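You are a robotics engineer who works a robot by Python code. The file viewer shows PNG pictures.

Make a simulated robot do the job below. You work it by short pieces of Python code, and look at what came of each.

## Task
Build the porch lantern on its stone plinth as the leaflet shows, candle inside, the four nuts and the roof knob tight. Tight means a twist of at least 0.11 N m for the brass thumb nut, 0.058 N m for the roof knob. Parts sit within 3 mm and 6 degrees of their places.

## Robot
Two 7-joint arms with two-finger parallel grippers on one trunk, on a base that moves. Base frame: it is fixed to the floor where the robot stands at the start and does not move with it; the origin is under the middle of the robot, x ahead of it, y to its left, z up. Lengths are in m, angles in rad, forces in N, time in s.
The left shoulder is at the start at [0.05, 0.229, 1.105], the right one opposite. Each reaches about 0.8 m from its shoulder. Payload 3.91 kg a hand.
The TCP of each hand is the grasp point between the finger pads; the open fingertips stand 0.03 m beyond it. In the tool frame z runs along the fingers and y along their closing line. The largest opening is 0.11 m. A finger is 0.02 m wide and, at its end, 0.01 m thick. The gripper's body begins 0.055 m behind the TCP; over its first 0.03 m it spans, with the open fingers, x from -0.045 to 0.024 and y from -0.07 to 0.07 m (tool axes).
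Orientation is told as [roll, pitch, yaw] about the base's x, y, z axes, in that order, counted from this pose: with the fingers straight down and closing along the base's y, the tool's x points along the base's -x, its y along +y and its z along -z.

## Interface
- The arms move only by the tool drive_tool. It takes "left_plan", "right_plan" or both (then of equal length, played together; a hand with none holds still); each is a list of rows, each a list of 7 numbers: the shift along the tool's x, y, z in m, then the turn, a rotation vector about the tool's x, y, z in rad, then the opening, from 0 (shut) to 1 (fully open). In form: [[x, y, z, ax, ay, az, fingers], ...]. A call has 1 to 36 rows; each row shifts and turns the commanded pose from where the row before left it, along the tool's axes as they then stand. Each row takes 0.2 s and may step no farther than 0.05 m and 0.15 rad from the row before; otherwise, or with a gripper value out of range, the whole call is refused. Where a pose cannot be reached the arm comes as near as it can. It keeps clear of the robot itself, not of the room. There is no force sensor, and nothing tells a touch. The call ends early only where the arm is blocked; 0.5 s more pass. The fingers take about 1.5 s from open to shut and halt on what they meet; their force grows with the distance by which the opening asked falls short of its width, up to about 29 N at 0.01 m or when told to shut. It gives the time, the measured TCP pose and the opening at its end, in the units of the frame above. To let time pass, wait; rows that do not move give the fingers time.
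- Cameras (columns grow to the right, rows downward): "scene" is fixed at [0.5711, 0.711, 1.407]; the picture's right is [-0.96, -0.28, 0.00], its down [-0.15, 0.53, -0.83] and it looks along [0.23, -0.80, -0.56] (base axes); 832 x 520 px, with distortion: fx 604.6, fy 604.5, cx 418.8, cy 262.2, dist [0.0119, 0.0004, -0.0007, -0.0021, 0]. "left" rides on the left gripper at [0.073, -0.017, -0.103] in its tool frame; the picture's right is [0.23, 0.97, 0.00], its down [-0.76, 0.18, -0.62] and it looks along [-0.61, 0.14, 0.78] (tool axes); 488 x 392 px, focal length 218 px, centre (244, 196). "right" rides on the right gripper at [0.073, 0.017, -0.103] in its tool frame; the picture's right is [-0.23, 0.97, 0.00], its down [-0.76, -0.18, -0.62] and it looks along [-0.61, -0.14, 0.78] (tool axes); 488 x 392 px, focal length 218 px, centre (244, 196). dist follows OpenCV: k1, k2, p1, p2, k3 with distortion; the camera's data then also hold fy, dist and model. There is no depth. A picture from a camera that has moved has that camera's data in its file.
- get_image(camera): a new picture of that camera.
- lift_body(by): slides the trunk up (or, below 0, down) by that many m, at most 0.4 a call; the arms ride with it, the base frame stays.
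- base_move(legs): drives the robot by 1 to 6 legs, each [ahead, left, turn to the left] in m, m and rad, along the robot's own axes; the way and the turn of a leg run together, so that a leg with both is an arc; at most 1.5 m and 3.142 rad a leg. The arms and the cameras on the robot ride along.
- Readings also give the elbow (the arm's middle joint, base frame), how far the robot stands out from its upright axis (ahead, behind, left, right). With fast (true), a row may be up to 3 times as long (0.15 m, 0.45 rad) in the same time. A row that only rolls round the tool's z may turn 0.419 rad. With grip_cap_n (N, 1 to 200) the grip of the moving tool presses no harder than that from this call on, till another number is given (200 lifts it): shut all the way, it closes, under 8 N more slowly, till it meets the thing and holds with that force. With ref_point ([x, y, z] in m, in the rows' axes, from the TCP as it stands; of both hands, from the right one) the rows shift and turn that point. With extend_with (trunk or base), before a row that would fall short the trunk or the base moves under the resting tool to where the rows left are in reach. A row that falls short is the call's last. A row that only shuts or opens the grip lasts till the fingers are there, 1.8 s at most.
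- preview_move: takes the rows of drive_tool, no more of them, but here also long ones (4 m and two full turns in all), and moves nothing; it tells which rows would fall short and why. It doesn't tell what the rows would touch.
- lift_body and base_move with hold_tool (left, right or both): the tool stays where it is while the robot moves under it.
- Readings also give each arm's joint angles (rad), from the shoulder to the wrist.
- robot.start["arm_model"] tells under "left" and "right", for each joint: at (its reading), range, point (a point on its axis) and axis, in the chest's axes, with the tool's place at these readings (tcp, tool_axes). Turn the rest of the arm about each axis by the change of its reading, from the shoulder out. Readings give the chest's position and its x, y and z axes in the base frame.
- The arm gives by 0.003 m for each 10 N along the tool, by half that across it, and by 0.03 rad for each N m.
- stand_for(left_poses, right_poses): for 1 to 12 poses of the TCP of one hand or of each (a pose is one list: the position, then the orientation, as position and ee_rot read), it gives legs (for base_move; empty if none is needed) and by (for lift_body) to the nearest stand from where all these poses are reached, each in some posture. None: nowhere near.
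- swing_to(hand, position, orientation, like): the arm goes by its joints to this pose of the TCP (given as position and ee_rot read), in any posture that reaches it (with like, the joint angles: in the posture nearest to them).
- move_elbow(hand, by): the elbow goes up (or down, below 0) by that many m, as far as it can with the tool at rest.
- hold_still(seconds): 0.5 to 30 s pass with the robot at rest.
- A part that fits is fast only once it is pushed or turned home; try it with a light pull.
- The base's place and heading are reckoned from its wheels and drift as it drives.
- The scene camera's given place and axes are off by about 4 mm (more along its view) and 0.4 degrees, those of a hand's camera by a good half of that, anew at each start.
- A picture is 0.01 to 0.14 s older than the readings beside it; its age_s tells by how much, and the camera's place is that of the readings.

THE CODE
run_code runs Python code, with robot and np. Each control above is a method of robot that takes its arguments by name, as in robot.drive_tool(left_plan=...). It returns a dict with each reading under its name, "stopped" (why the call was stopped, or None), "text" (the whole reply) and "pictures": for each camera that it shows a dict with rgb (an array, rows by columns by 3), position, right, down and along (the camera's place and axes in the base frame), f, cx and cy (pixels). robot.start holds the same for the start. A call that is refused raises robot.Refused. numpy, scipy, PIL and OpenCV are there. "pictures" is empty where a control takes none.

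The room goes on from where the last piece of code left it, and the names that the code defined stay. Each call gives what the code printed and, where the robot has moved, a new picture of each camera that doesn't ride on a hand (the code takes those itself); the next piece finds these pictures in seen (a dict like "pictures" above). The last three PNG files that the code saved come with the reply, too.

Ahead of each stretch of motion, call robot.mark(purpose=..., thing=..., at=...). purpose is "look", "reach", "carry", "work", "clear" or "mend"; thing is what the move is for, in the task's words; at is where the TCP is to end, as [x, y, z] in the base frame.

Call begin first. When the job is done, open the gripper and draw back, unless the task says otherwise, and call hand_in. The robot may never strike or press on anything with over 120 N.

Request:
begin()

```text
The code runs in /workdir/runs/start0.
clock: 0.0
left_position: [0.507, 0.1395, 1.0567]
left_ee_rot: [0.0, 0.0, 0.002]
left_grip_width: 0.1099
left_joint angles: [1.881, 0.511, -1.588, 1.424, -1.321, 1.742, -2.208]
left_elbow: [0.3155, 0.3638, 1.1918]
right_position: [0.3572, -0.2124, 1.063]
right_ee_rot: [-0.002, 0.001, -0.001]
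right_grip_width: 0.1099
right_joint angles: [1.602, 0.913, -1.072, 2.087, -1.274, 2.011, -1.895]
right_elbow: [0.2517, -0.458, 1.1226]
trunk travel left (down, up): [-0.325, 0.178]
robot x, y, heading: [0.0004, -0.0044, -0.002]
stands out: [0.556, 0.295, 0.426, 0.532]
chest position: [0.0009, -0.0007, 1.1051]
chest axes: [[1.0, 0.0, 0.0], [0.0, 1.0, 0.0], [0.0, 0.0, 1.0]]
at 0 s; pictures: scene
```

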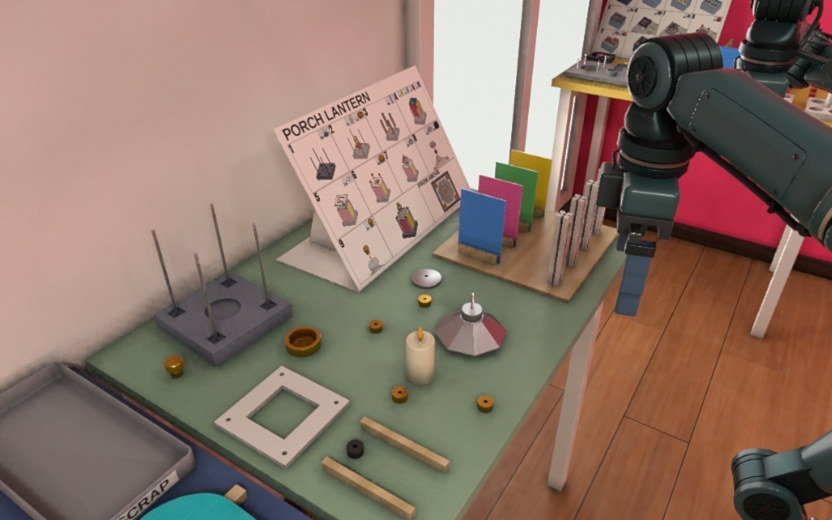

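```python
from PIL import Image
import cv2, json
print({k:v for k,v in robot.start.items() if k not in('pictures','text')})
P={}
for c in ['scene','left','right']:
    r=robot.get_image(camera=c)
    p=r['pictures'][c]
    P[c]=p
    print(c,{k:v for k,v in p.items() if k!='rgb'})
    im=Image.fromarray(p['rgb']); im=im.resize((im.width*2,im.height*2),Image.LANCZOS); im.save(f'{c}.png')
```

```text
{'stopped': None, 'clock': 0.0, 'left_position': [0.507, 0.1395, 1.0567], 'left_ee_rot': [0.0, 0.0, 0.002], 'left_grip_width': 0.1099, 'left_joint angles': [1.881, 0.511, -1.588, 1.424, -1.321, 1.742, -2.208], 'left_elbow': [0.3155, 0.3638, 1.1918], 'right_position': [0.3572, -0.2124, 1.063], 'right_ee_rot': [-0.002, 0.001, -0.001], 'right_grip_width': 0.1099, 'right_joint angles': [1.602, 0.913, -1.072, 2.087, -1.274, 2.011, -1.895], 'right_elbow': [0.2517, -0.458, 1.1226], 'trunk travel left (down, up)': [-0.325, 0.178], 'robot x, y, heading': [0.0004, -0.0044, -0.002], 'stands out': [0.556, 0.295, 0.426, 0.532], 'chest position': [0.0009, -0.0007, 1.1051], 'chest axes': [[1.0, 0.0, 0.0], [0.0, 1.0, 0.0], [0.0, 0.0, 1.0]], 'arm_model': {'left': {'at': [1.88199, 0.51086, -1.58825, 1.42436, -1.32052, 1.74184, -2.20819], 'range': [[-1.15192, 2.96706], [-0.40143, 2.56563], [-2.56563, 2.56563], [0.03491, 2.51327], [-2.86234, 2.86234], [-2.00713, 2.00713], [-3.00197, 3.00197]], 'point': [[0.05, 0.1646, 0.0], [0.05, 0.229, 0.0], [0.1272, 0.2745, 0.0248], [0.3168, 0.3631, 0.0854], [0.3882, 0.2994, 0.1067], [0.508, 0.1379, 0.1415], [0.508, 0.1379, 0.0865]], 'axis': [[0.0, -1.0, 0.0], [-0.3062, 0.0, 0.952], [-0.8304, -0.489, -0.2671], [0.298, 0.0152, -0.9544], [-0.5869, 0.7915, -0.1706], [0.8032, 0.5957, 0.0007], [-0.0008, -0.0001, 1.0]], 'slides': [False, False, False, False, False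, False, False], 'tcp': [0.5081, 0.1379, -0.0485], 'tool_axes': [[-1.0, -0.0007, -0.0008], [-0.0007, 1.0, 0.0001], [0.0008, 0.0001, -1.0]]}, 'right': {'at': [1.60256, 0.91211, -1.07198, 2.08741, -1.27479, 2.00992, -1.89473], 'range': [[-1.15192, 2.96706], [-0.40143, 2.56563], [-2.56563, 2.56563], [0.03491, 2.51327], [-2.86234, 2.86234], [-2.00713, 2.00713], [-3.00197, 3.00197]], 'point': [[0.05, -0.1646, 0.0], [0.05, -0.229, 0.0], [0.1069, -0.3025, 0.0018], [0.2532, -0.4634, 0.016], [0.2982, -0.3895, 0.0621], [0.357, -0.2145, 0.1489], [0.357, -0.2145, 0.0939]], 'axis': [[0.0, -1.0, 0.0], [0.0317, 0.0, -0.9995], [0.6117, -0.7908, 0.0194], [-0.4059, -0.2927, 0.8657], [0.2882, 0.858, 0.4252], [-0.948, 0.3184, 0.0], [0.0, 0.0001, -1.0]], 'slides': [False, False, False, False, False, False, False], 'tcp': [0.357, -0.2144, -0.0411], 'tool_axes': [[-1.0, 0.0001, 0.0], [0.0001, 1.0, 0.0001], [0.0, 0.0001, -1.0]]}}}
scene {'position': array([0.5711, 0.711 , 1.407 ]), 'right': array([-0.9607, -0.2774,  0.    ]), 'down': array([-0.1545,  0.5349, -0.8307]), 'along': array([ 0.2304, -0.798 , -0.5568]), 'f': 604.6, 'cx': 418.8, 'cy': 262.2, 'fy': 604.5, 'dist': array([ 0.0119,  0.0004, -0.0007, -0.0021,  0.    ]), 'model': 'radial', 'age_s': 0.041}
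left {'position': array([0.4351, 0.1195, 1.1598]), 'right': array([-2.284e-01,  9.736e-01, -1.000e-04]), 'down': array([0.761 , 0.1786, 0.6237]), 'along': array([ 0.6072,  0.1424, -0.7817]), 'f': 218.4, 'cx': 244.0, 'cy': 196.0, 'age_s': 0.047}
right {'position': array([ 0.2847, -0.1963,  1.1681]), 'right': array([ 2.274e-01,  9.738e-01, -7.000e-04]), 'down': array([ 0.7614, -0.1773,  0.6236]), 'along': array([ 0.6071, -0.1423, -0.7818]), 'f': 218.4, 'cx': 244.0, 'cy': 196.0, 'age_s': 0.027}
at 0 s; pictures: scene.png, left.png, right.png
```

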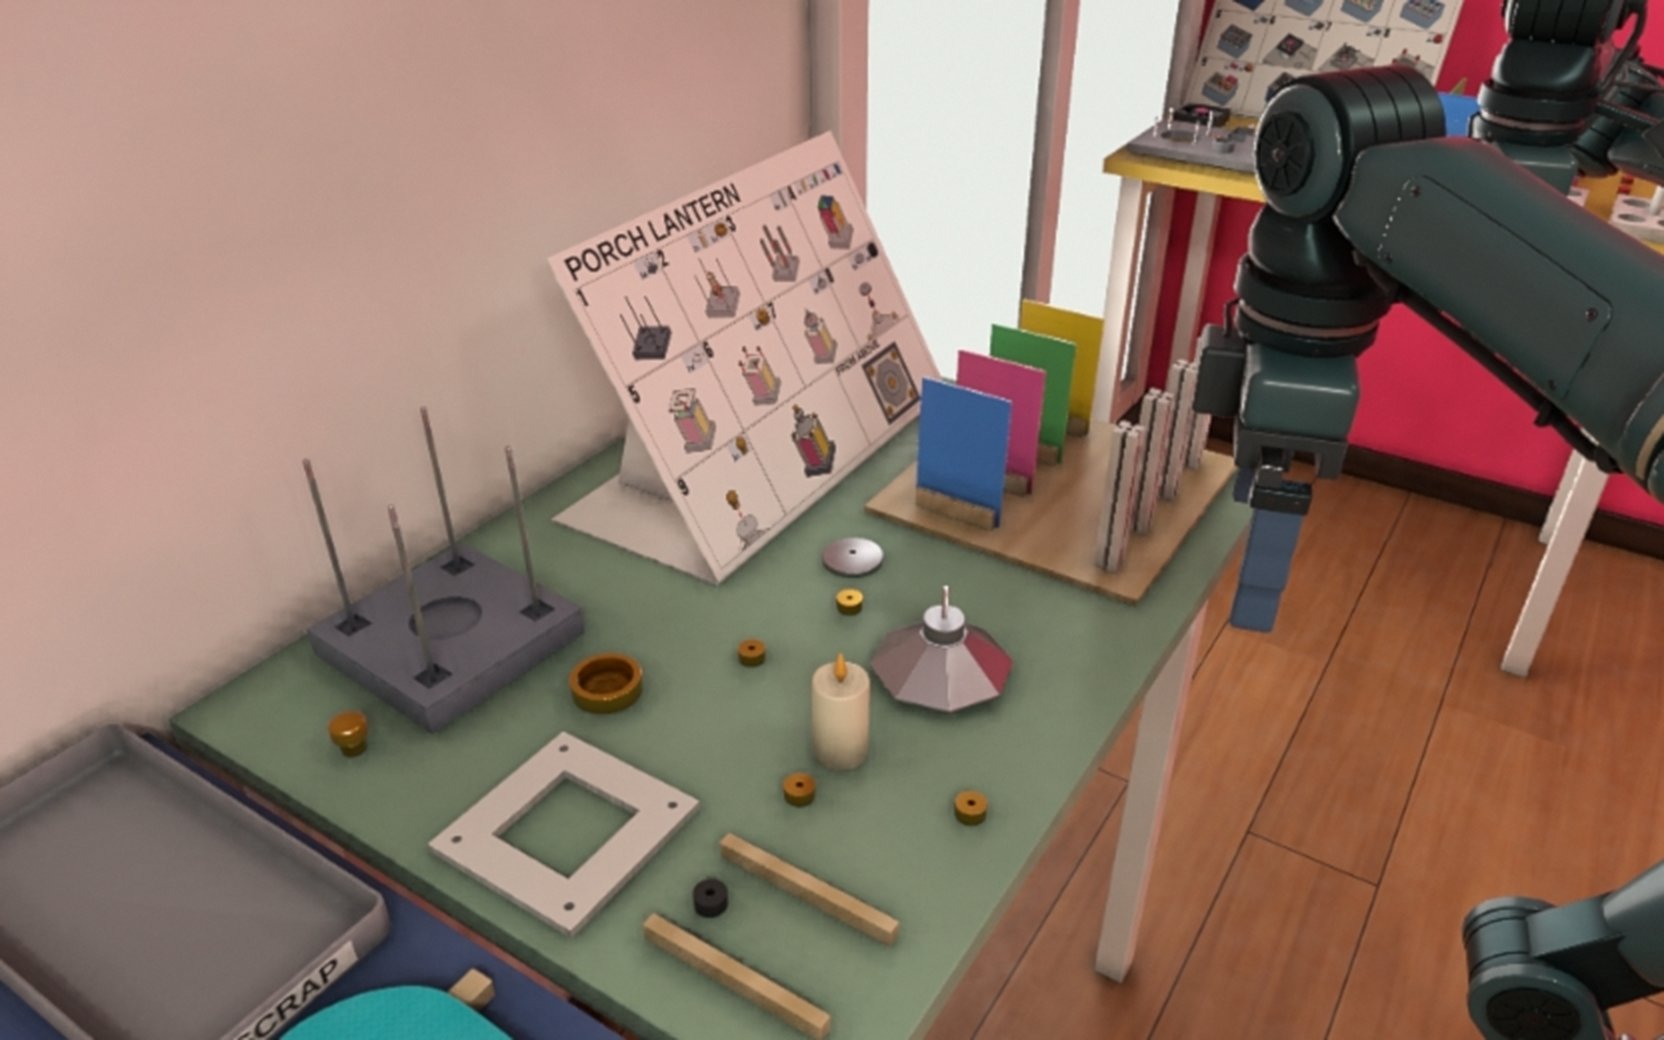

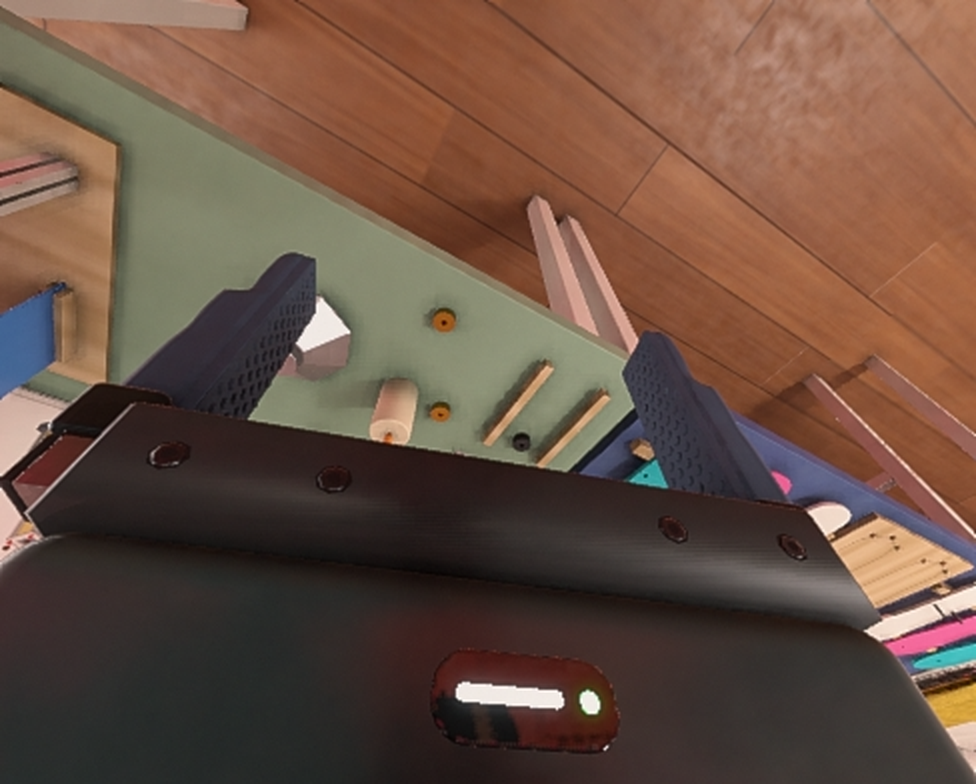

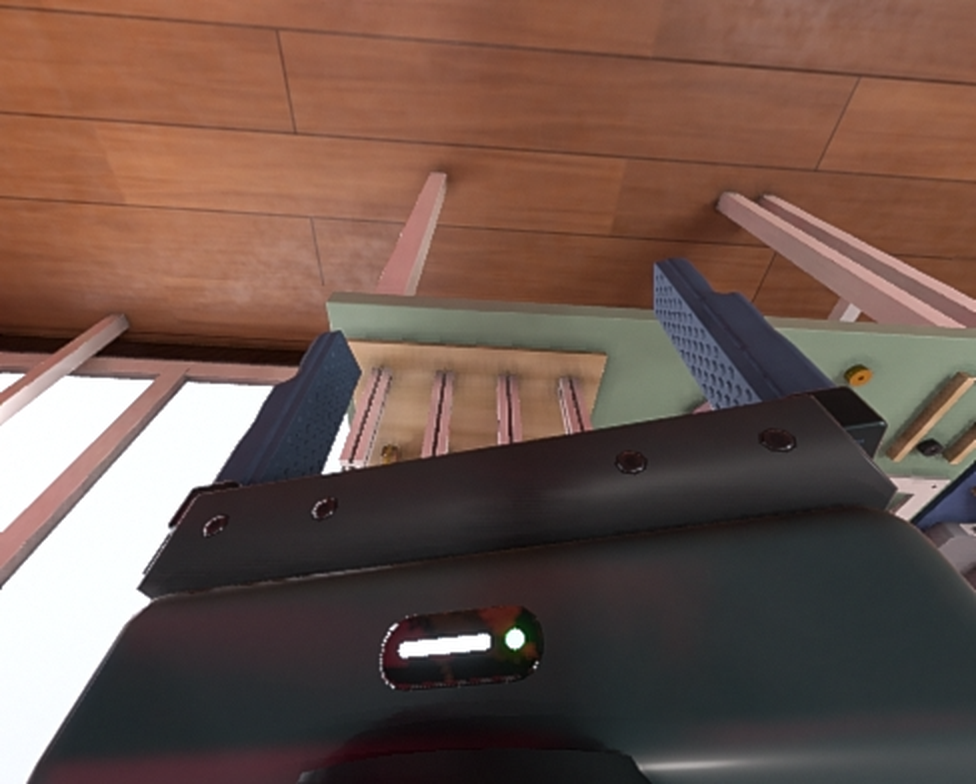

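```python
def avg(c,n=6):
    ps=[robot.get_image(camera=c)['pictures'][c] for i in range(n)]
    p=dict(ps[-1]); p['rgb']=np.mean([q['rgb'].astype(np.float32) for q in ps],0)
    print('frame diff',np.abs(ps[0]['rgb'].astype(float)-ps[-1]['rgb']).mean())
    return p
S0=avg('scene',8)
src=np.float32([[549,258],[831,131],[975,432],[719,581]])/2
# lower right hidden by panels; guess
src=np.float32([[549,258],[831,131],[957,408],[719,581]])/2-0.25
W,H=1500,1300
M=cv2.getPerspectiveTransform(src,np.float32([[0,0],[W,0],[W,H],[0,H]]))
out=cv2.warpPerspective(S0['rgb'],M,(W,H),flags=cv2.INTER_LANCZOS4)
Image.fromarray(np.clip(out,0,255).astype(np.uint8)).save('leaf.png')
def crop(p,x0,y0,x1,y1,s,name):
    a=np.clip(p['rgb'],0,255).astype(np.uint8)[y0:y1,x0:x1]
    Image.fromarray(cv2.resize(a,None,fx=s,fy=s,interpolation=cv2.INTER_CUBIC)).save(name)
crop(S0,265,55,485,300,6,'leaf2.png')
```

```text
frame diff 0.8112002280571992
at 0 s; pictures: leaf.png, leaf2.png
```

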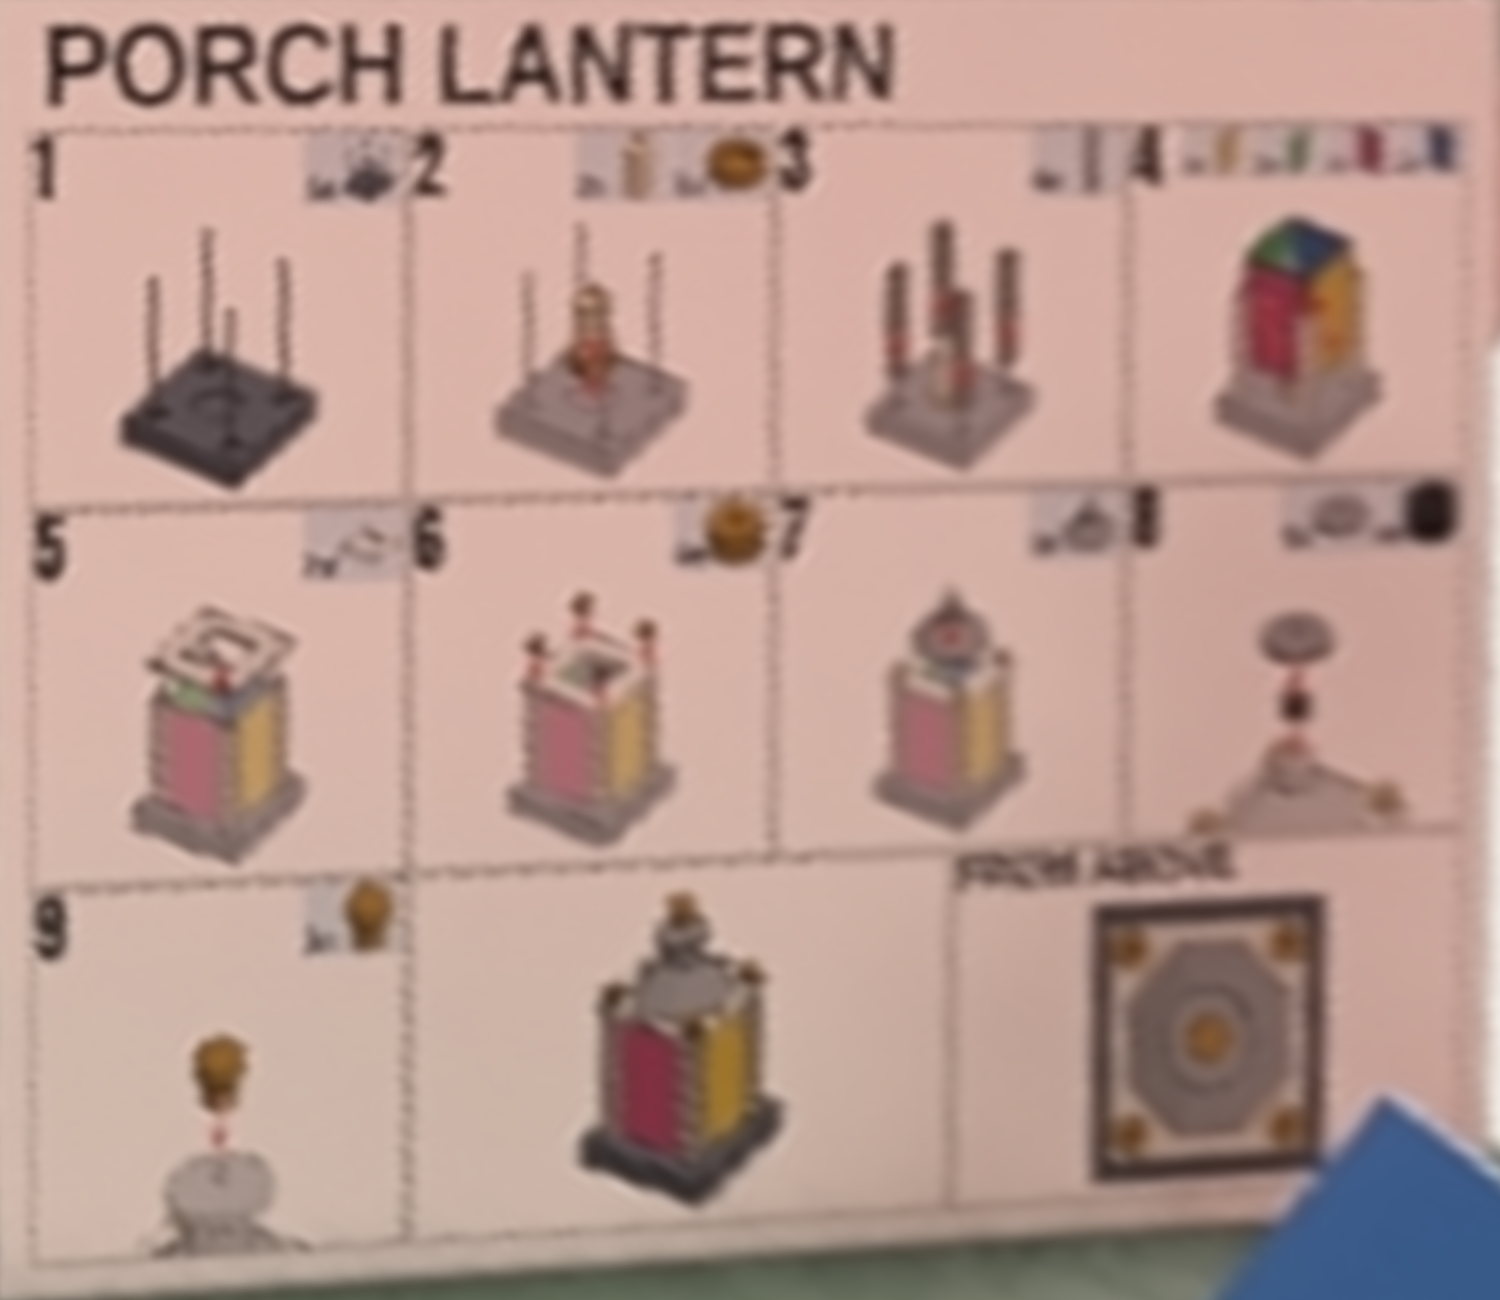

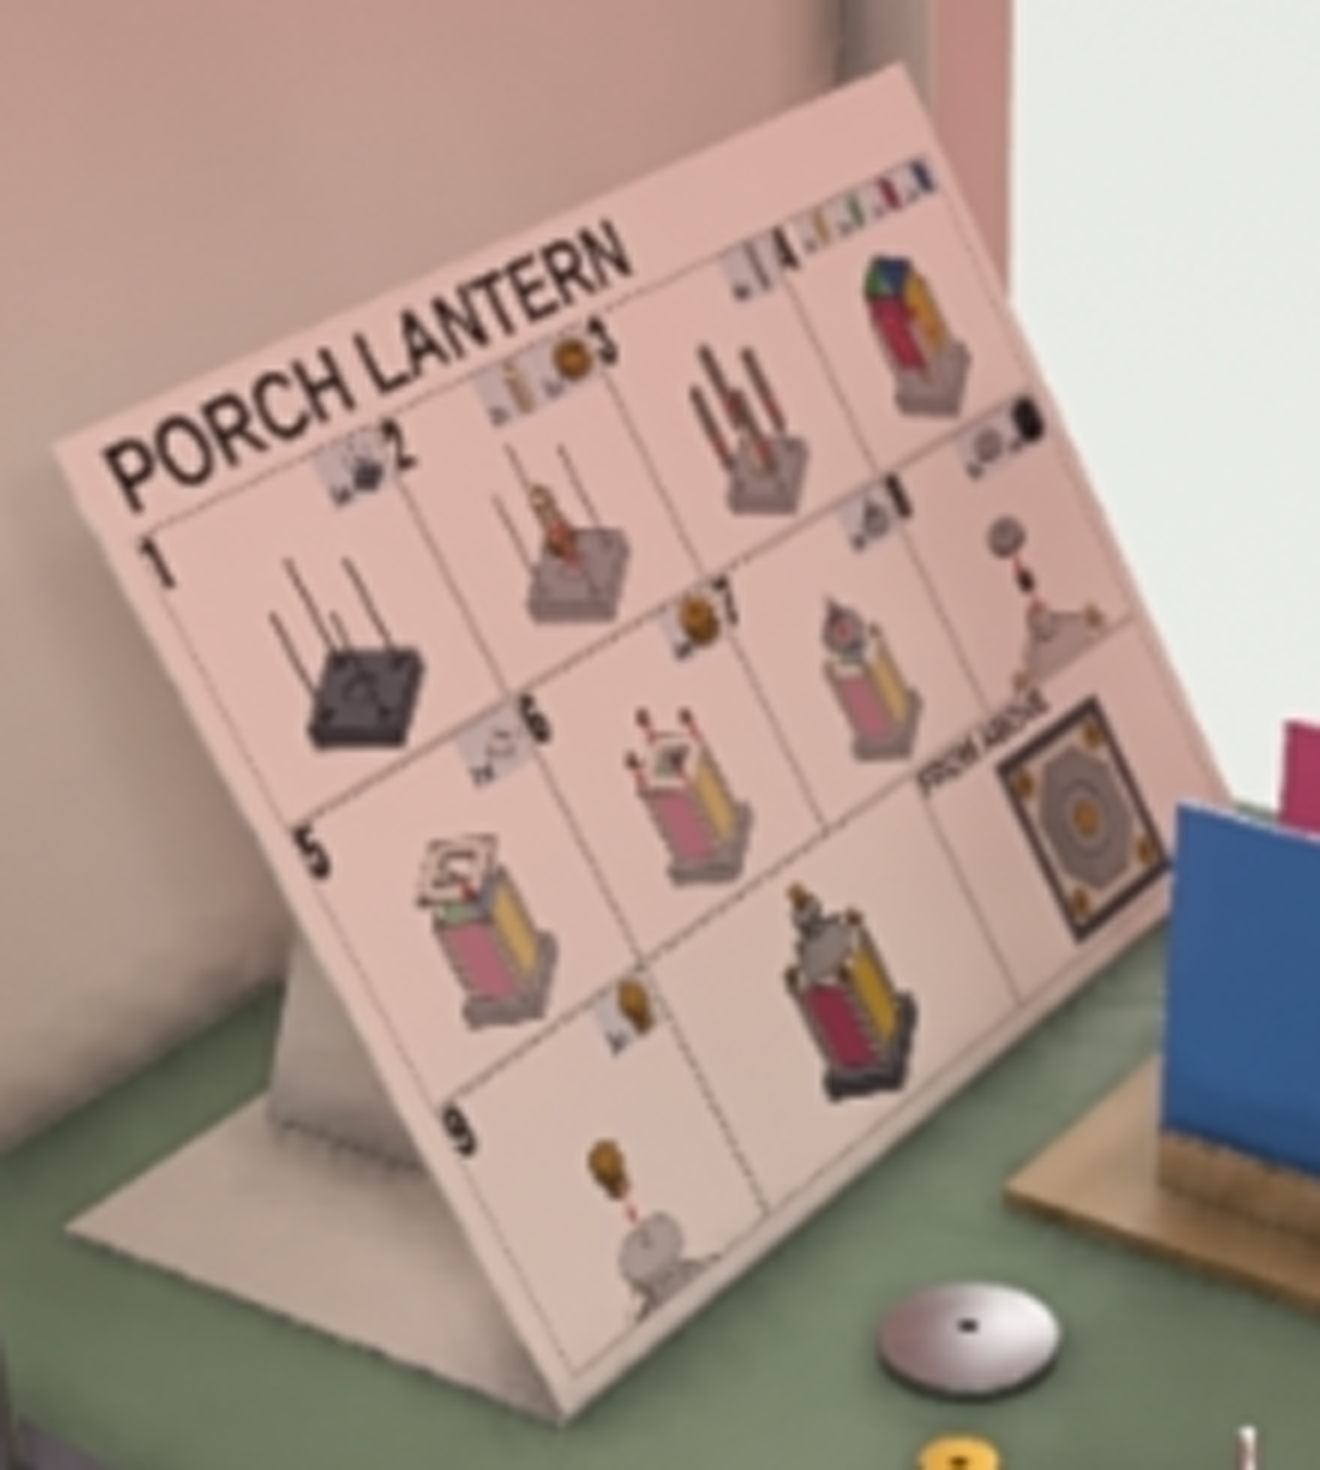

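```python
L0=avg('left',4); R0=avg('right',4)
def ray(p,u,v):
    f=p['f']; fy=p.get('fy',f)
    if 'dist' in p:
        K=np.array([[f,0,p['cx']],[0,fy,p['cy']],[0,0,1]])
        x,y=cv2.undistortPoints(np.array([[[u,v]]],float),K,np.array(p['dist'],float))[0,0]
    else: x,y=(u-p['cx'])/f,(v-p['cy'])/fy
    d=np.array(p['along'])+x*np.array(p['right'])+y*np.array(p['down'])
    return np.array(p['position'],float),d/np.linalg.norm(d)
def onz(p,u,v,z):
    o,d=ray(p,u,v); return o+d*(z-o[2])/d[2]
def proj(p,X):
    X=np.atleast_2d(np.array(X,float))-np.array(p['position'])
    c=np.stack([X@np.array(p['right']),X@np.array(p['down']),X@np.array(p['along'])],1)
    x=c[:,0]/c[:,2]; y=c[:,1]/c[:,2]
    if 'dist' in p:
        k1,k2,p1,p2,k3=p['dist']; r2=x*x+y*y; s=1+k1*r2+k2*r2**2+k3*r2**3
        x,y=x*s+2*p1*x*y+p2*(r2+2*x*x),y*s+p1*(r2+2*y*y)+2*p2*x*y
    return np.stack([p['f']*x+p['cx'],p.get('fy',p['f'])*y+p['cy']],1).squeeze()
def tri(obs):
    A=np.zeros((3,3));b=np.zeros(3)
    for p,u,v in obs:
        o,d=ray(p,u,v); M=np.eye(3)-np.outer(d,d); A+=M; b+=M@o
    X=np.linalg.solve(A,b)
    return X,[np.round(proj(p,X)-[u,v],1) for p,u,v in obs]
np.set_printoptions(precision=4,suppress=True,linewidth=150)
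print('nut',tri([(S0,485,401),(L0,222,160.5),(R0,430,188.5)]))
print('nut2',tri([(S0,399.3,392),(L0,220,206)]))
print('spacer',tri([(S0,355,446),(L0,260.5,221),(R0,466,224)]))
crop(S0,140,190,340,400,6,'a.png')
crop(S0,320,250,530,430,7,'b.png')
crop(S0,420,130,630,310,7,'c.png')
```

```text
frame diff 1.0096848165495707
frame diff 3.41830287442846
nut (array([0.6461, 0.1274, 0.7912]), [array([-0.6, -1.3]), array([ 0.8, -0. ]), array([-0.4, -0.6])])
nut2 (array([0.7643, 0.1414, 0.7869]), [array([-0.3, -0.5]), array([ 0.2, -0.3])])
spacer (array([0.7888, 0.2459, 0.7887]), [array([ 0.3, -1.1]), array([1.2, 0.2]), array([-1.2, -0.1])])
at 0 s; pictures: a.png, b.png, c.png
```

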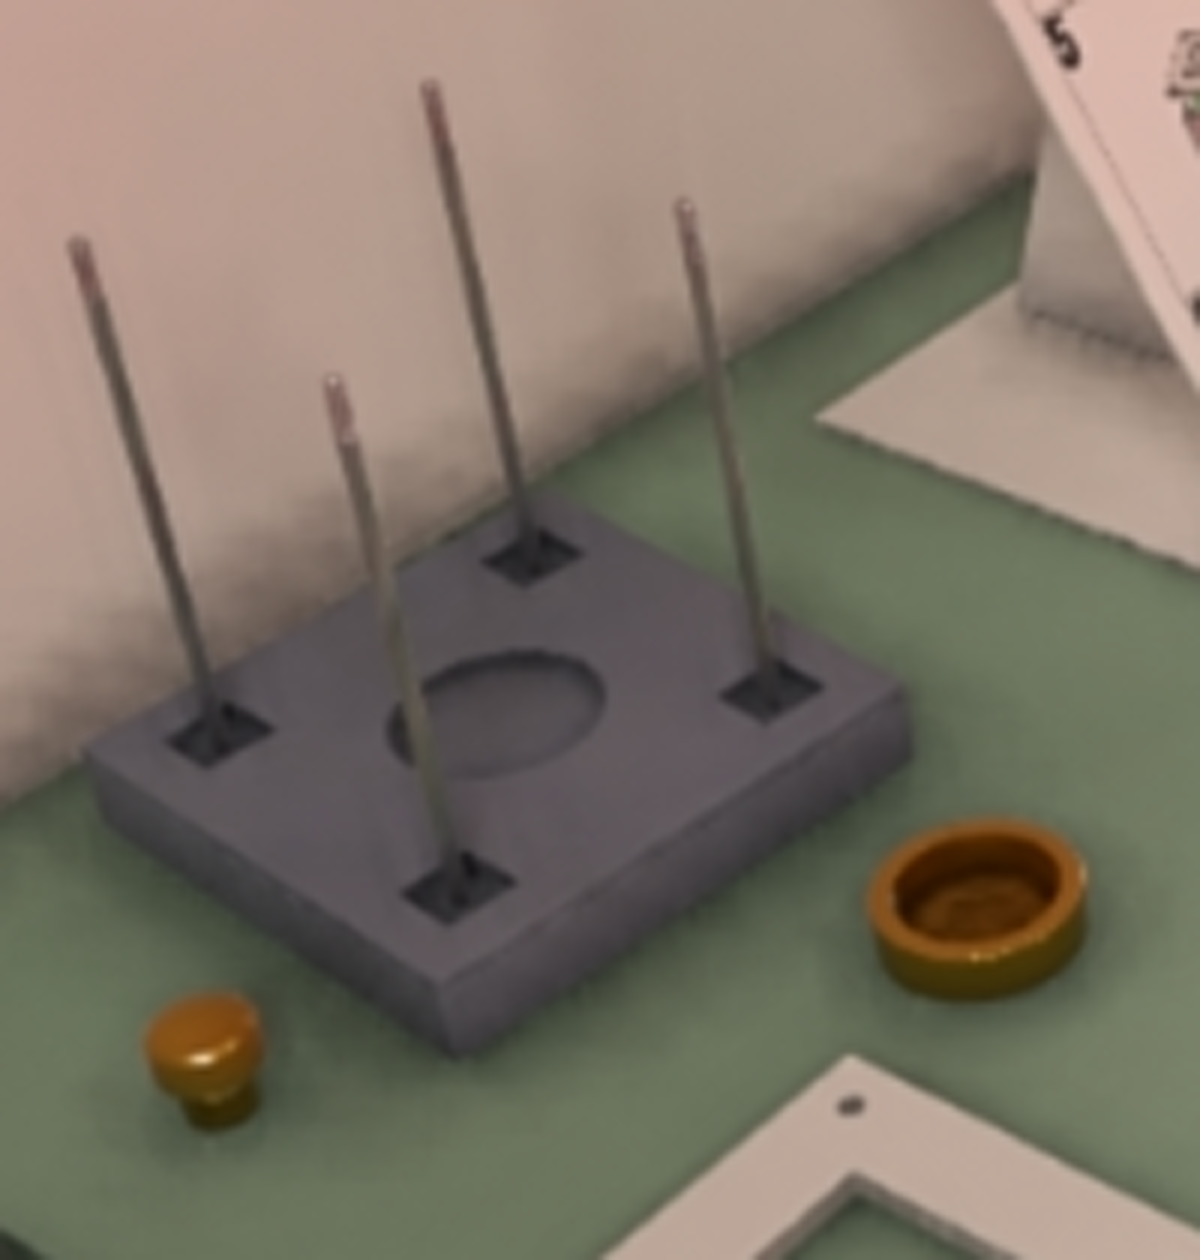

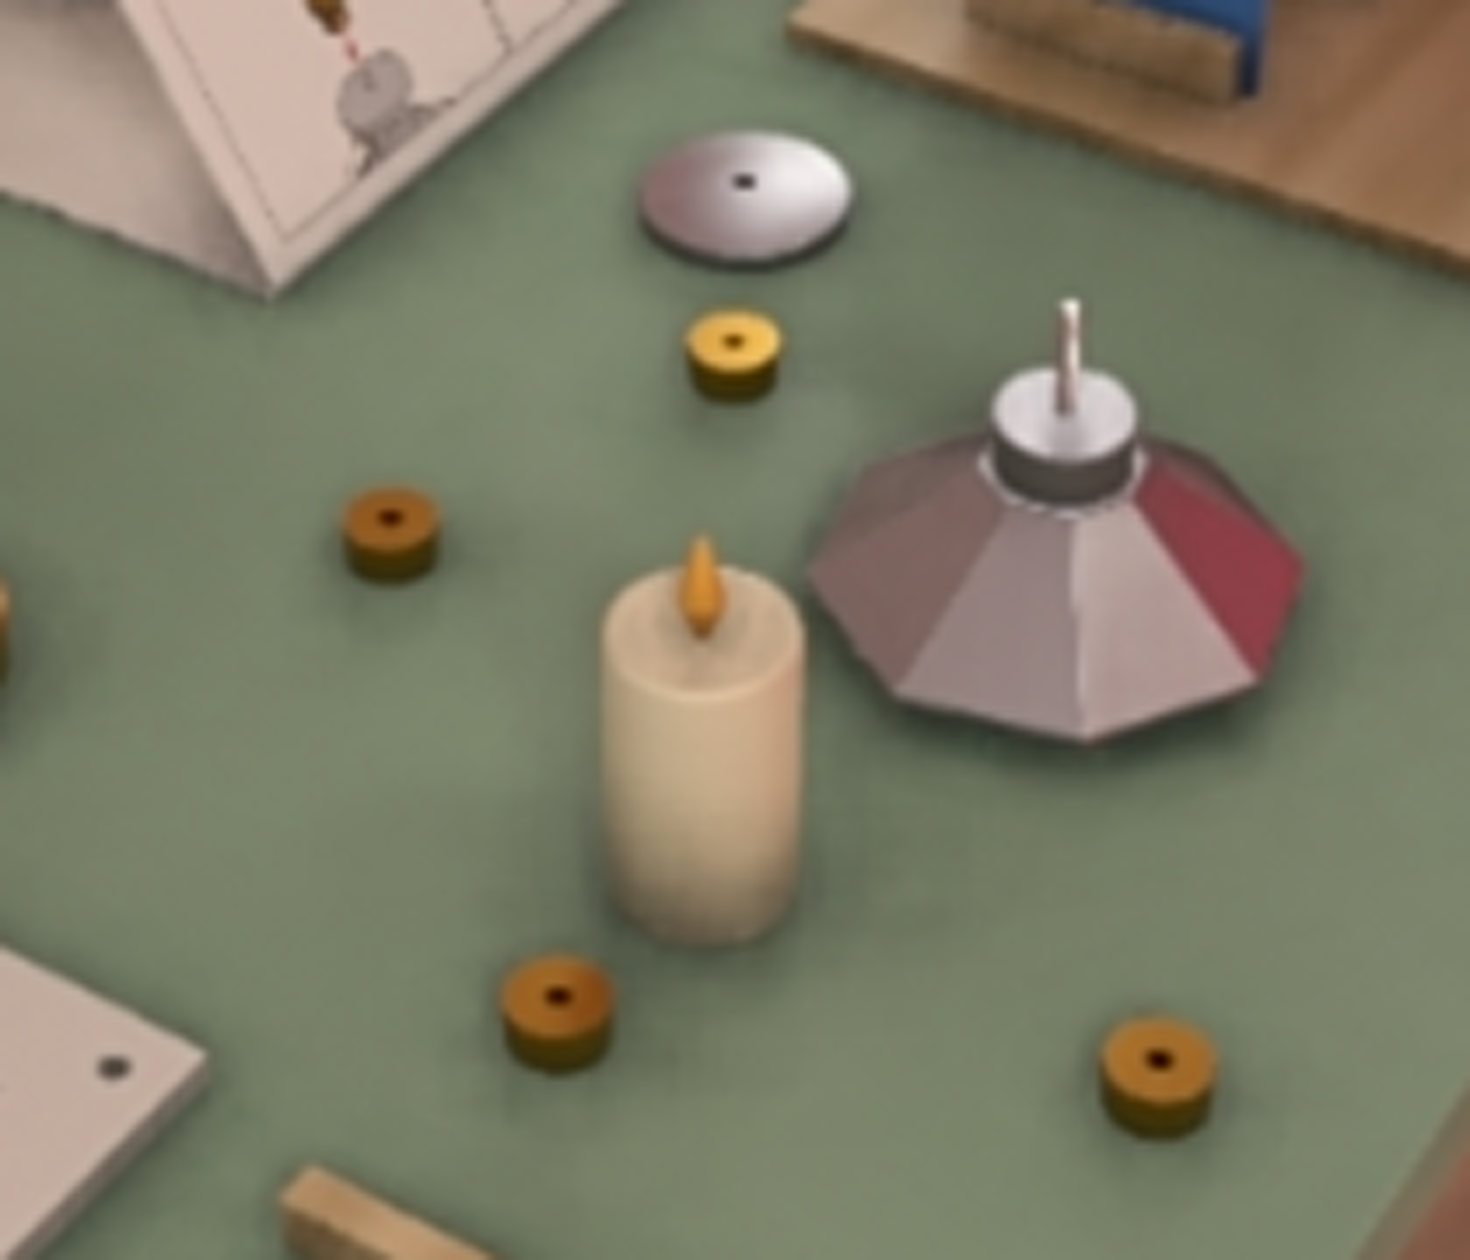

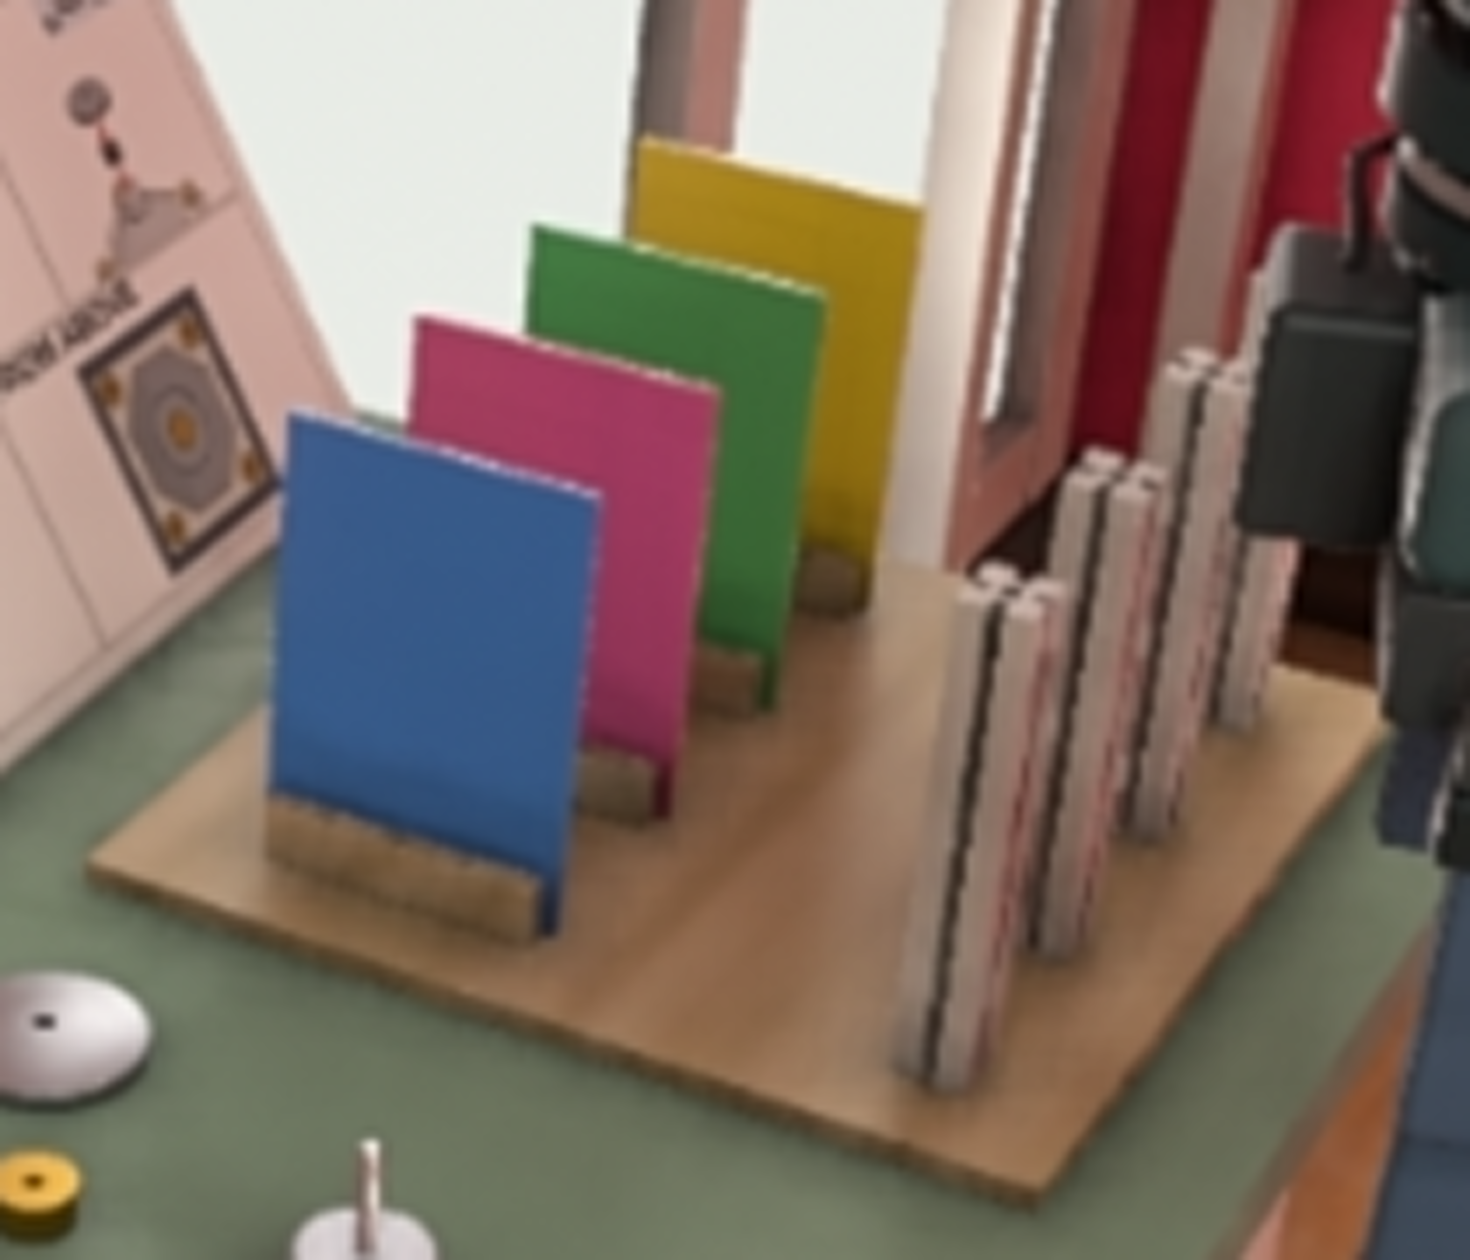

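```python
ZT=0.777
def cp(x0,y0,s,u,v): return (x0+(u+0.5)/s-0.5,y0+(v+0.5)/s-0.5)
A=lambda u,v:cp(140,190,6,u,v); B=lambda u,v:cp(320,250,7,u,v); C=lambda u,v:cp(420,130,7,u,v)
def height(p,base,u,v):
    o,d=ray(p,u,v); t=np.dot(base[:2]-o[:2],d[:2])/np.dot(d[:2],d[:2]); return o+t*d
for n,uv in dict(t_corner=(86,360),t_edge1=(457,519),t_edge2=(600,300),t_e3=(300,500),t_back=(305,222)).items(): print(n,onz(S0,*uv,ZT))
b=onz(S0,*A(462,1058),ZT); print('plinth near corner',b,height(S0,b,*A(440,982)))
zp=height(S0,b,*A(440,982))[2]
for uv in [(85,752),(440,982),(908,685),(545,490)]: print('pl corner',onz(S0,*A(*uv),zp))
for uv,t in [((220,735),(78,238)),((459,887),(333,377)),((771,690),(684,200)),((532,556),(429,82))]:
    b=onz(S0,*A(*uv),zp); print('rod',b,height(S0,b,*A(*t)))
print('recess',onz(S0,*A(497,714),zp),onz(S0,*A(387,735),zp),onz(S0,*A(606,695),zp))
print('socket',[onz(S0,*A(*uv),zp) for uv in [(400,893),(450,925),(517,881),(467,850)]])
print('cup',onz(S0,*A(978,888),ZT+.016),onz(S0,*A(868,905),ZT+.016),onz(S0,*A(1088,875),ZT+.016))
print('knob',onz(S0,*A(220,1105),ZT))
for uv in [(733,342),(391,517),(558,996),(1159,1059)]: print('nut',onz(S0,*B(*uv),ZT+.012))
print('cap',onz(S0,*B(745,195),ZT+.004),onz(S0,*B(640,200),ZT+.004),onz(S0,*B(852,190),ZT+.004))
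b=onz(S0,*B(703,880),ZT);print('candle',b,height(S0,b,*B(703,632)),height(S0,b,*B(703,535)))
for uv in [(808,572),(895,692),(1087,740),(1260,680),(1303,565)]: print('roof',onz(S0,*B(*uv),ZT+.008))
for uv in [(563,733),(699,803),(570,926),(429,846)]: print('frame',onz(S0,uv[0]/2-.25,uv[1]/2-.25,ZT+.005))
for uv in [(563,748),(672,804),(569,906),(456,839)]: print('frame hole',onz(S0,uv[0]/2-.25,uv[1]/2-.25,ZT+.005))
for uv in [(88,862),(1037,1193),(1400,700)]: print('board',onz(S0,*C(*uv),ZT+.006))
for uv,t in [((555,938),(600,493)),((668,818),(720,390)),((773,710),(826,295)),((868,608),(922,208))]:
    b=onz(S0,*C(*uv),ZT+.006); print('pane',b,height(S0,b,*C(*t)))
print(onz(S0,*C(290,413),0.90),onz(S0,*C(600,493),0.90))
for uv,t in [((945,1070),(1010,592)),((1055,940),(1117,475)),((1155,820),(1212,370))]:
    b=onz(S0,*C(*uv),ZT+.006); print('post',b,height(S0,b,*C(*t)))
print('leaflet',onz(S0,359,291,ZT),onz(S0,276,260,ZT))
# top-down map
def ortho(p,x0,x1,y0,y1,z,res):
    xs=np.arange(x1,x0,-res); ys=np.arange(y1,y0,-res)
    X,Y=np.meshgrid(xs,ys,indexing='ij')
    uv=proj(p,np.stack([X.ravel(),Y.ravel(),np.full(X.size,z)],1)).reshape(*X.shape,2).astype(np.float32)
    return np.clip(cv2.remap(p['rgb'].astype(np.float32),uv[...,0],uv[...,1],cv2.INTER_CUBIC),0,255).astype(np.uint8)
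im=ortho(S0,0.3,1.3,-0.6,0.6,ZT,0.001).copy()
for x in np.arange(0.3,1.31,0.1):
    r=int((1.3-x)*1000); cv2.line(im,(0,r),(1200,r),(255,255,0),1); cv2.putText(im,f'{x:.1f}',(0,r),0,0.5,(255,255,255))
for y in np.arange(-0.6,0.61,0.1):
    c=int((0.6-y)*1000); cv2.line(im,(c,0),(c,1000),(255,255,0),1); cv2.putText(im,f'{y:.1f}',(c,15),0,0.5,(255,255,255))
Image.fromarray(im).save('map.png')
```

```text
t_corner [1.2375 0.1999 0.777 ]
t_edge1 [0.643  0.3032 0.777 ]
t_edge2 [ 0.5013 -0.1662  0.777 ]
t_e3 [0.8263 0.3301 0.777 ]
t_back [ 1.1    -0.2703  0.777 ]
plinth near corner [1.0434 0.1576 0.777 ] [1.0439 0.158  0.8025]
pl corner [1.1823 0.1051 0.8025]
pl corner [1.0439 0.158  0.8025]
pl corner [0.9873 0.0189 0.8025]
pl corner [ 1.1302 -0.0364  0.8025]
rod [1.1526 0.0891 0.8025] [1.1526 0.0891 0.9558]
rod [1.0586 0.1257 0.8025] [1.0587 0.1258 0.9555]
rod [1.0218 0.0312 0.8025] [1.022  0.0313 0.9554]
rod [ 1.1164 -0.0061  0.8025] [ 1.1164 -0.0061  0.9548]
recess [1.0871 0.0609 0.8025] [1.1102 0.0769 0.8025] [1.0634 0.0455 0.8025]
socket [array([1.0715, 0.1318, 0.8025]), array([1.053 , 0.139 , 0.8025]), array([1.0459, 0.1197, 0.8025]), array([1.0644, 0.1125, 0.8025])]
cup [0.9389 0.0804 0.793 ] [0.9629 0.0941 0.793 ] [0.9139 0.068  0.793 ]
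knob [1.091  0.1882 0.777 ]
nut [ 0.7875 -0.0719  0.789 ]
nut [0.8446 0.0129 0.789 ]
nut [0.763  0.1439 0.789 ]
nut [0.645  0.1274 0.789 ]
cap [ 0.8041 -0.1427  0.781 ] [ 0.8293 -0.1331  0.781 ] [ 0.7784 -0.1524  0.781 ]
candle [0.7476 0.0931 0.777 ] [0.7477 0.0931 0.8453] [0.7477 0.0932 0.8704]
roof [0.7495 0.0007 0.785 ]
roof [0.7211 0.0342 0.785 ]
roof [0.6778 0.0376 0.785 ]
roof [0.6453 0.0083 0.785 ]
roof [ 0.6426 -0.0327  0.785 ]
frame [0.948  0.1365 0.782 ]
frame [0.8262 0.1734 0.782 ]
frame [0.8652 0.2905 0.782 ]
frame [0.9839 0.2581 0.782 ]
frame hole [0.9408 0.1506 0.782 ]
frame hole [0.8437 0.1794 0.782 ]
frame hole [0.8727 0.2769 0.782 ]
frame hole [0.9699 0.2479 0.782 ]
board [ 0.8139 -0.2214  0.783 ]
board [ 0.5546 -0.1427  0.783 ]
board [ 0.473 -0.409  0.783]
pane [ 0.6859 -0.22    0.783 ] [ 0.6846 -0.2201  0.9154]
pane [ 0.6661 -0.2873  0.783 ] [ 0.6643 -0.2875  0.914 ]
pane [ 0.6458 -0.3534  0.783 ] [ 0.6449 -0.3535  0.9133]
pane [ 0.6263 -0.4207  0.783 ] [ 0.626  -0.4207  0.912 ]
[ 0.7738 -0.271   0.9   ] [ 0.6881 -0.2493  0.9   ]
post [ 0.581  -0.1881  0.783 ] [ 0.583  -0.1881  0.9205]
post [ 0.5589 -0.2556  0.783 ] [ 0.5628 -0.2556  0.9202]
post [ 0.537  -0.3234  0.783 ] [ 0.543  -0.3236  0.9191]
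leaflet [ 0.907  -0.0761  0.777 ] [ 1.0914 -0.1246  0.777 ]
at 0 s; pictures: map.png
```

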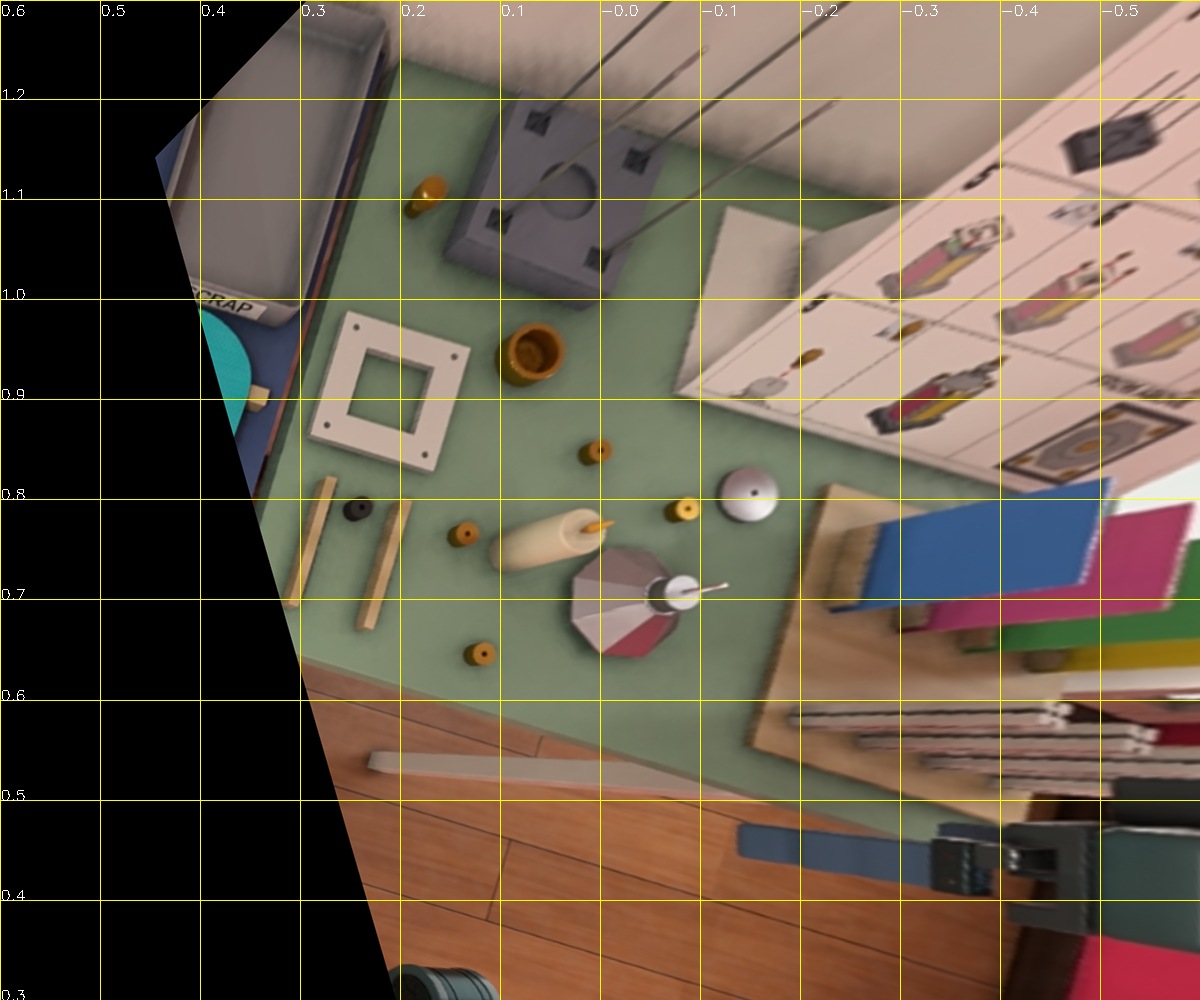

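```python
from scipy.spatial.transform import Rotation as Rot
from scipy.optimize import least_squares
AM=robot.start['arm_model']
R0d=np.diag([-1.,1,-1])
def rpy2R(rpy): return Rot.from_euler('xyz',rpy).as_matrix()@R0d
def R2rpy(R): return Rot.from_matrix(R@R0d.T).as_euler('xyz')
def fk(h,q,full=False):
    m=AM[h]; R=np.eye(3); t=np.zeros(3); pts=[]
    for i in range(7):
        a=np.array(m['axis'][i]); a/=np.linalg.norm(a); p=np.array(m['point'][i])
        pts.append(R@p+t)
        Ri=Rot.from_rotvec(a*(q[i]-m['at'][i])).as_matrix()
        t=t+R@(p-Ri@p); R=R@Ri
    T=np.array(m['tool_axes']).T
    if full: return R@np.array(m['tcp'])+t,R@T,pts
    return R@np.array(m['tcp'])+t,R@T
for h in ['left','right']:
    p,R,pts=fk(h,AM[h]['at'],True); print(np.round(pts,3), p)
    p,R,pts=fk(h,[0,0,0,0,0,0,0],True); print(np.round(pts,3), p,R)
rods=np.array([[1.1526,0.0891],[1.0586,0.1257],[1.0218,0.0312],[1.1164,-0.0061]])
for h in ['left','right']:
    poses=[[x,y,z,0,0,-0.37] for x,y in rods for z in (0.96,1.1)]
    try: r=robot.stand_for(**{h+'_poses':poses}); print(h,r)
    except Exception as e: print(e)
    poses+= [[0.583,-0.188,0.9,0,0,-0.3],[0.52,-0.39,0.9,0,0,-0.3],[0.67,-0.43,0.9,0,0,-0.3]]
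    try: r=robot.stand_for(**{h+'_poses':poses}); print(h,r)
    except Exception as e: print(e)
crop(S0,640,330,832,520,5,'a.png')
```

```text
[[0.05  0.165 0.   ]
 [0.05  0.229 0.   ]
 [0.127 0.274 0.025]
 [0.317 0.363 0.085]
 [0.388 0.299 0.107]
 [0.508 0.138 0.142]
 [0.508 0.138 0.086]] [ 0.5081  0.1379 -0.0485]
[[ 0.05   0.165  0.   ]
 [ 0.05   0.229  0.   ]
 [ 0.05   0.229 -0.093]
 [ 0.07   0.229 -0.31 ]
 [ 0.05   0.229 -0.406]
 [ 0.05   0.229 -0.61 ]
 [ 0.05   0.229 -0.665]] [ 0.05    0.2291 -0.8   ] [[-1.     -0.0001  0.    ]
 [-0.0001  1.      0.    ]
 [-0.      0.     -1.    ]]
[[ 0.05  -0.165  0.   ]
 [ 0.05  -0.229  0.   ]
 [ 0.107 -0.302  0.002]
 [ 0.253 -0.463  0.016]
 [ 0.298 -0.39   0.062]
 [ 0.357 -0.214  0.149]
 [ 0.357 -0.214  0.094]] [ 0.357  -0.2144 -0.0411]
[[ 0.05  -0.165  0.   ]
 [ 0.05  -0.229  0.   ]
 [ 0.05  -0.229 -0.093]
 [ 0.07  -0.229 -0.31 ]
 [ 0.05  -0.229 -0.406]
 [ 0.05  -0.229 -0.61 ]
 [ 0.05  -0.229 -0.665]] [ 0.0499 -0.2289 -0.8   ] [[-1.     -0.0002 -0.    ]
 [-0.0002  1.     -0.0001]
 [ 0.     -0.0001 -1.    ]]
left {'stopped': None, 'text': 'legs: [[0.375, 0.15, 0.0], [0.0, 0.0, -1.571]]\nby: 0.0', 'legs': [[0.375, 0.15, 0.0], [0.0, 0.0, -1.571]], 'by': 0.0, 'pictures': {}}
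left {'stopped': None, 'text': 'legs: [[0.375, 0.15, 0.0], [0.0, 0.0, -1.571]]\nby: 0.0', 'legs': [[0.375, 0.15, 0.0], [0.0, 0.0, -1.571]], 'by': 0.0, 'pictures': {}}
right {'stopped': None, 'text': 'legs: [[0.375, 0.3, 0.0], [0.0, 0.0, 1.047]]\nby: 0.1', 'legs': [[0.375, 0.3, 0.0], [0.0, 0.0, 1.047]], 'by': 0.1, 'pictures': {}}
right {'stopped': None, 'text': 'legs: None\nby: None', 'legs': None, 'by': None, 'pictures': {}}
at 0 s; pictures: scene, a.png
```

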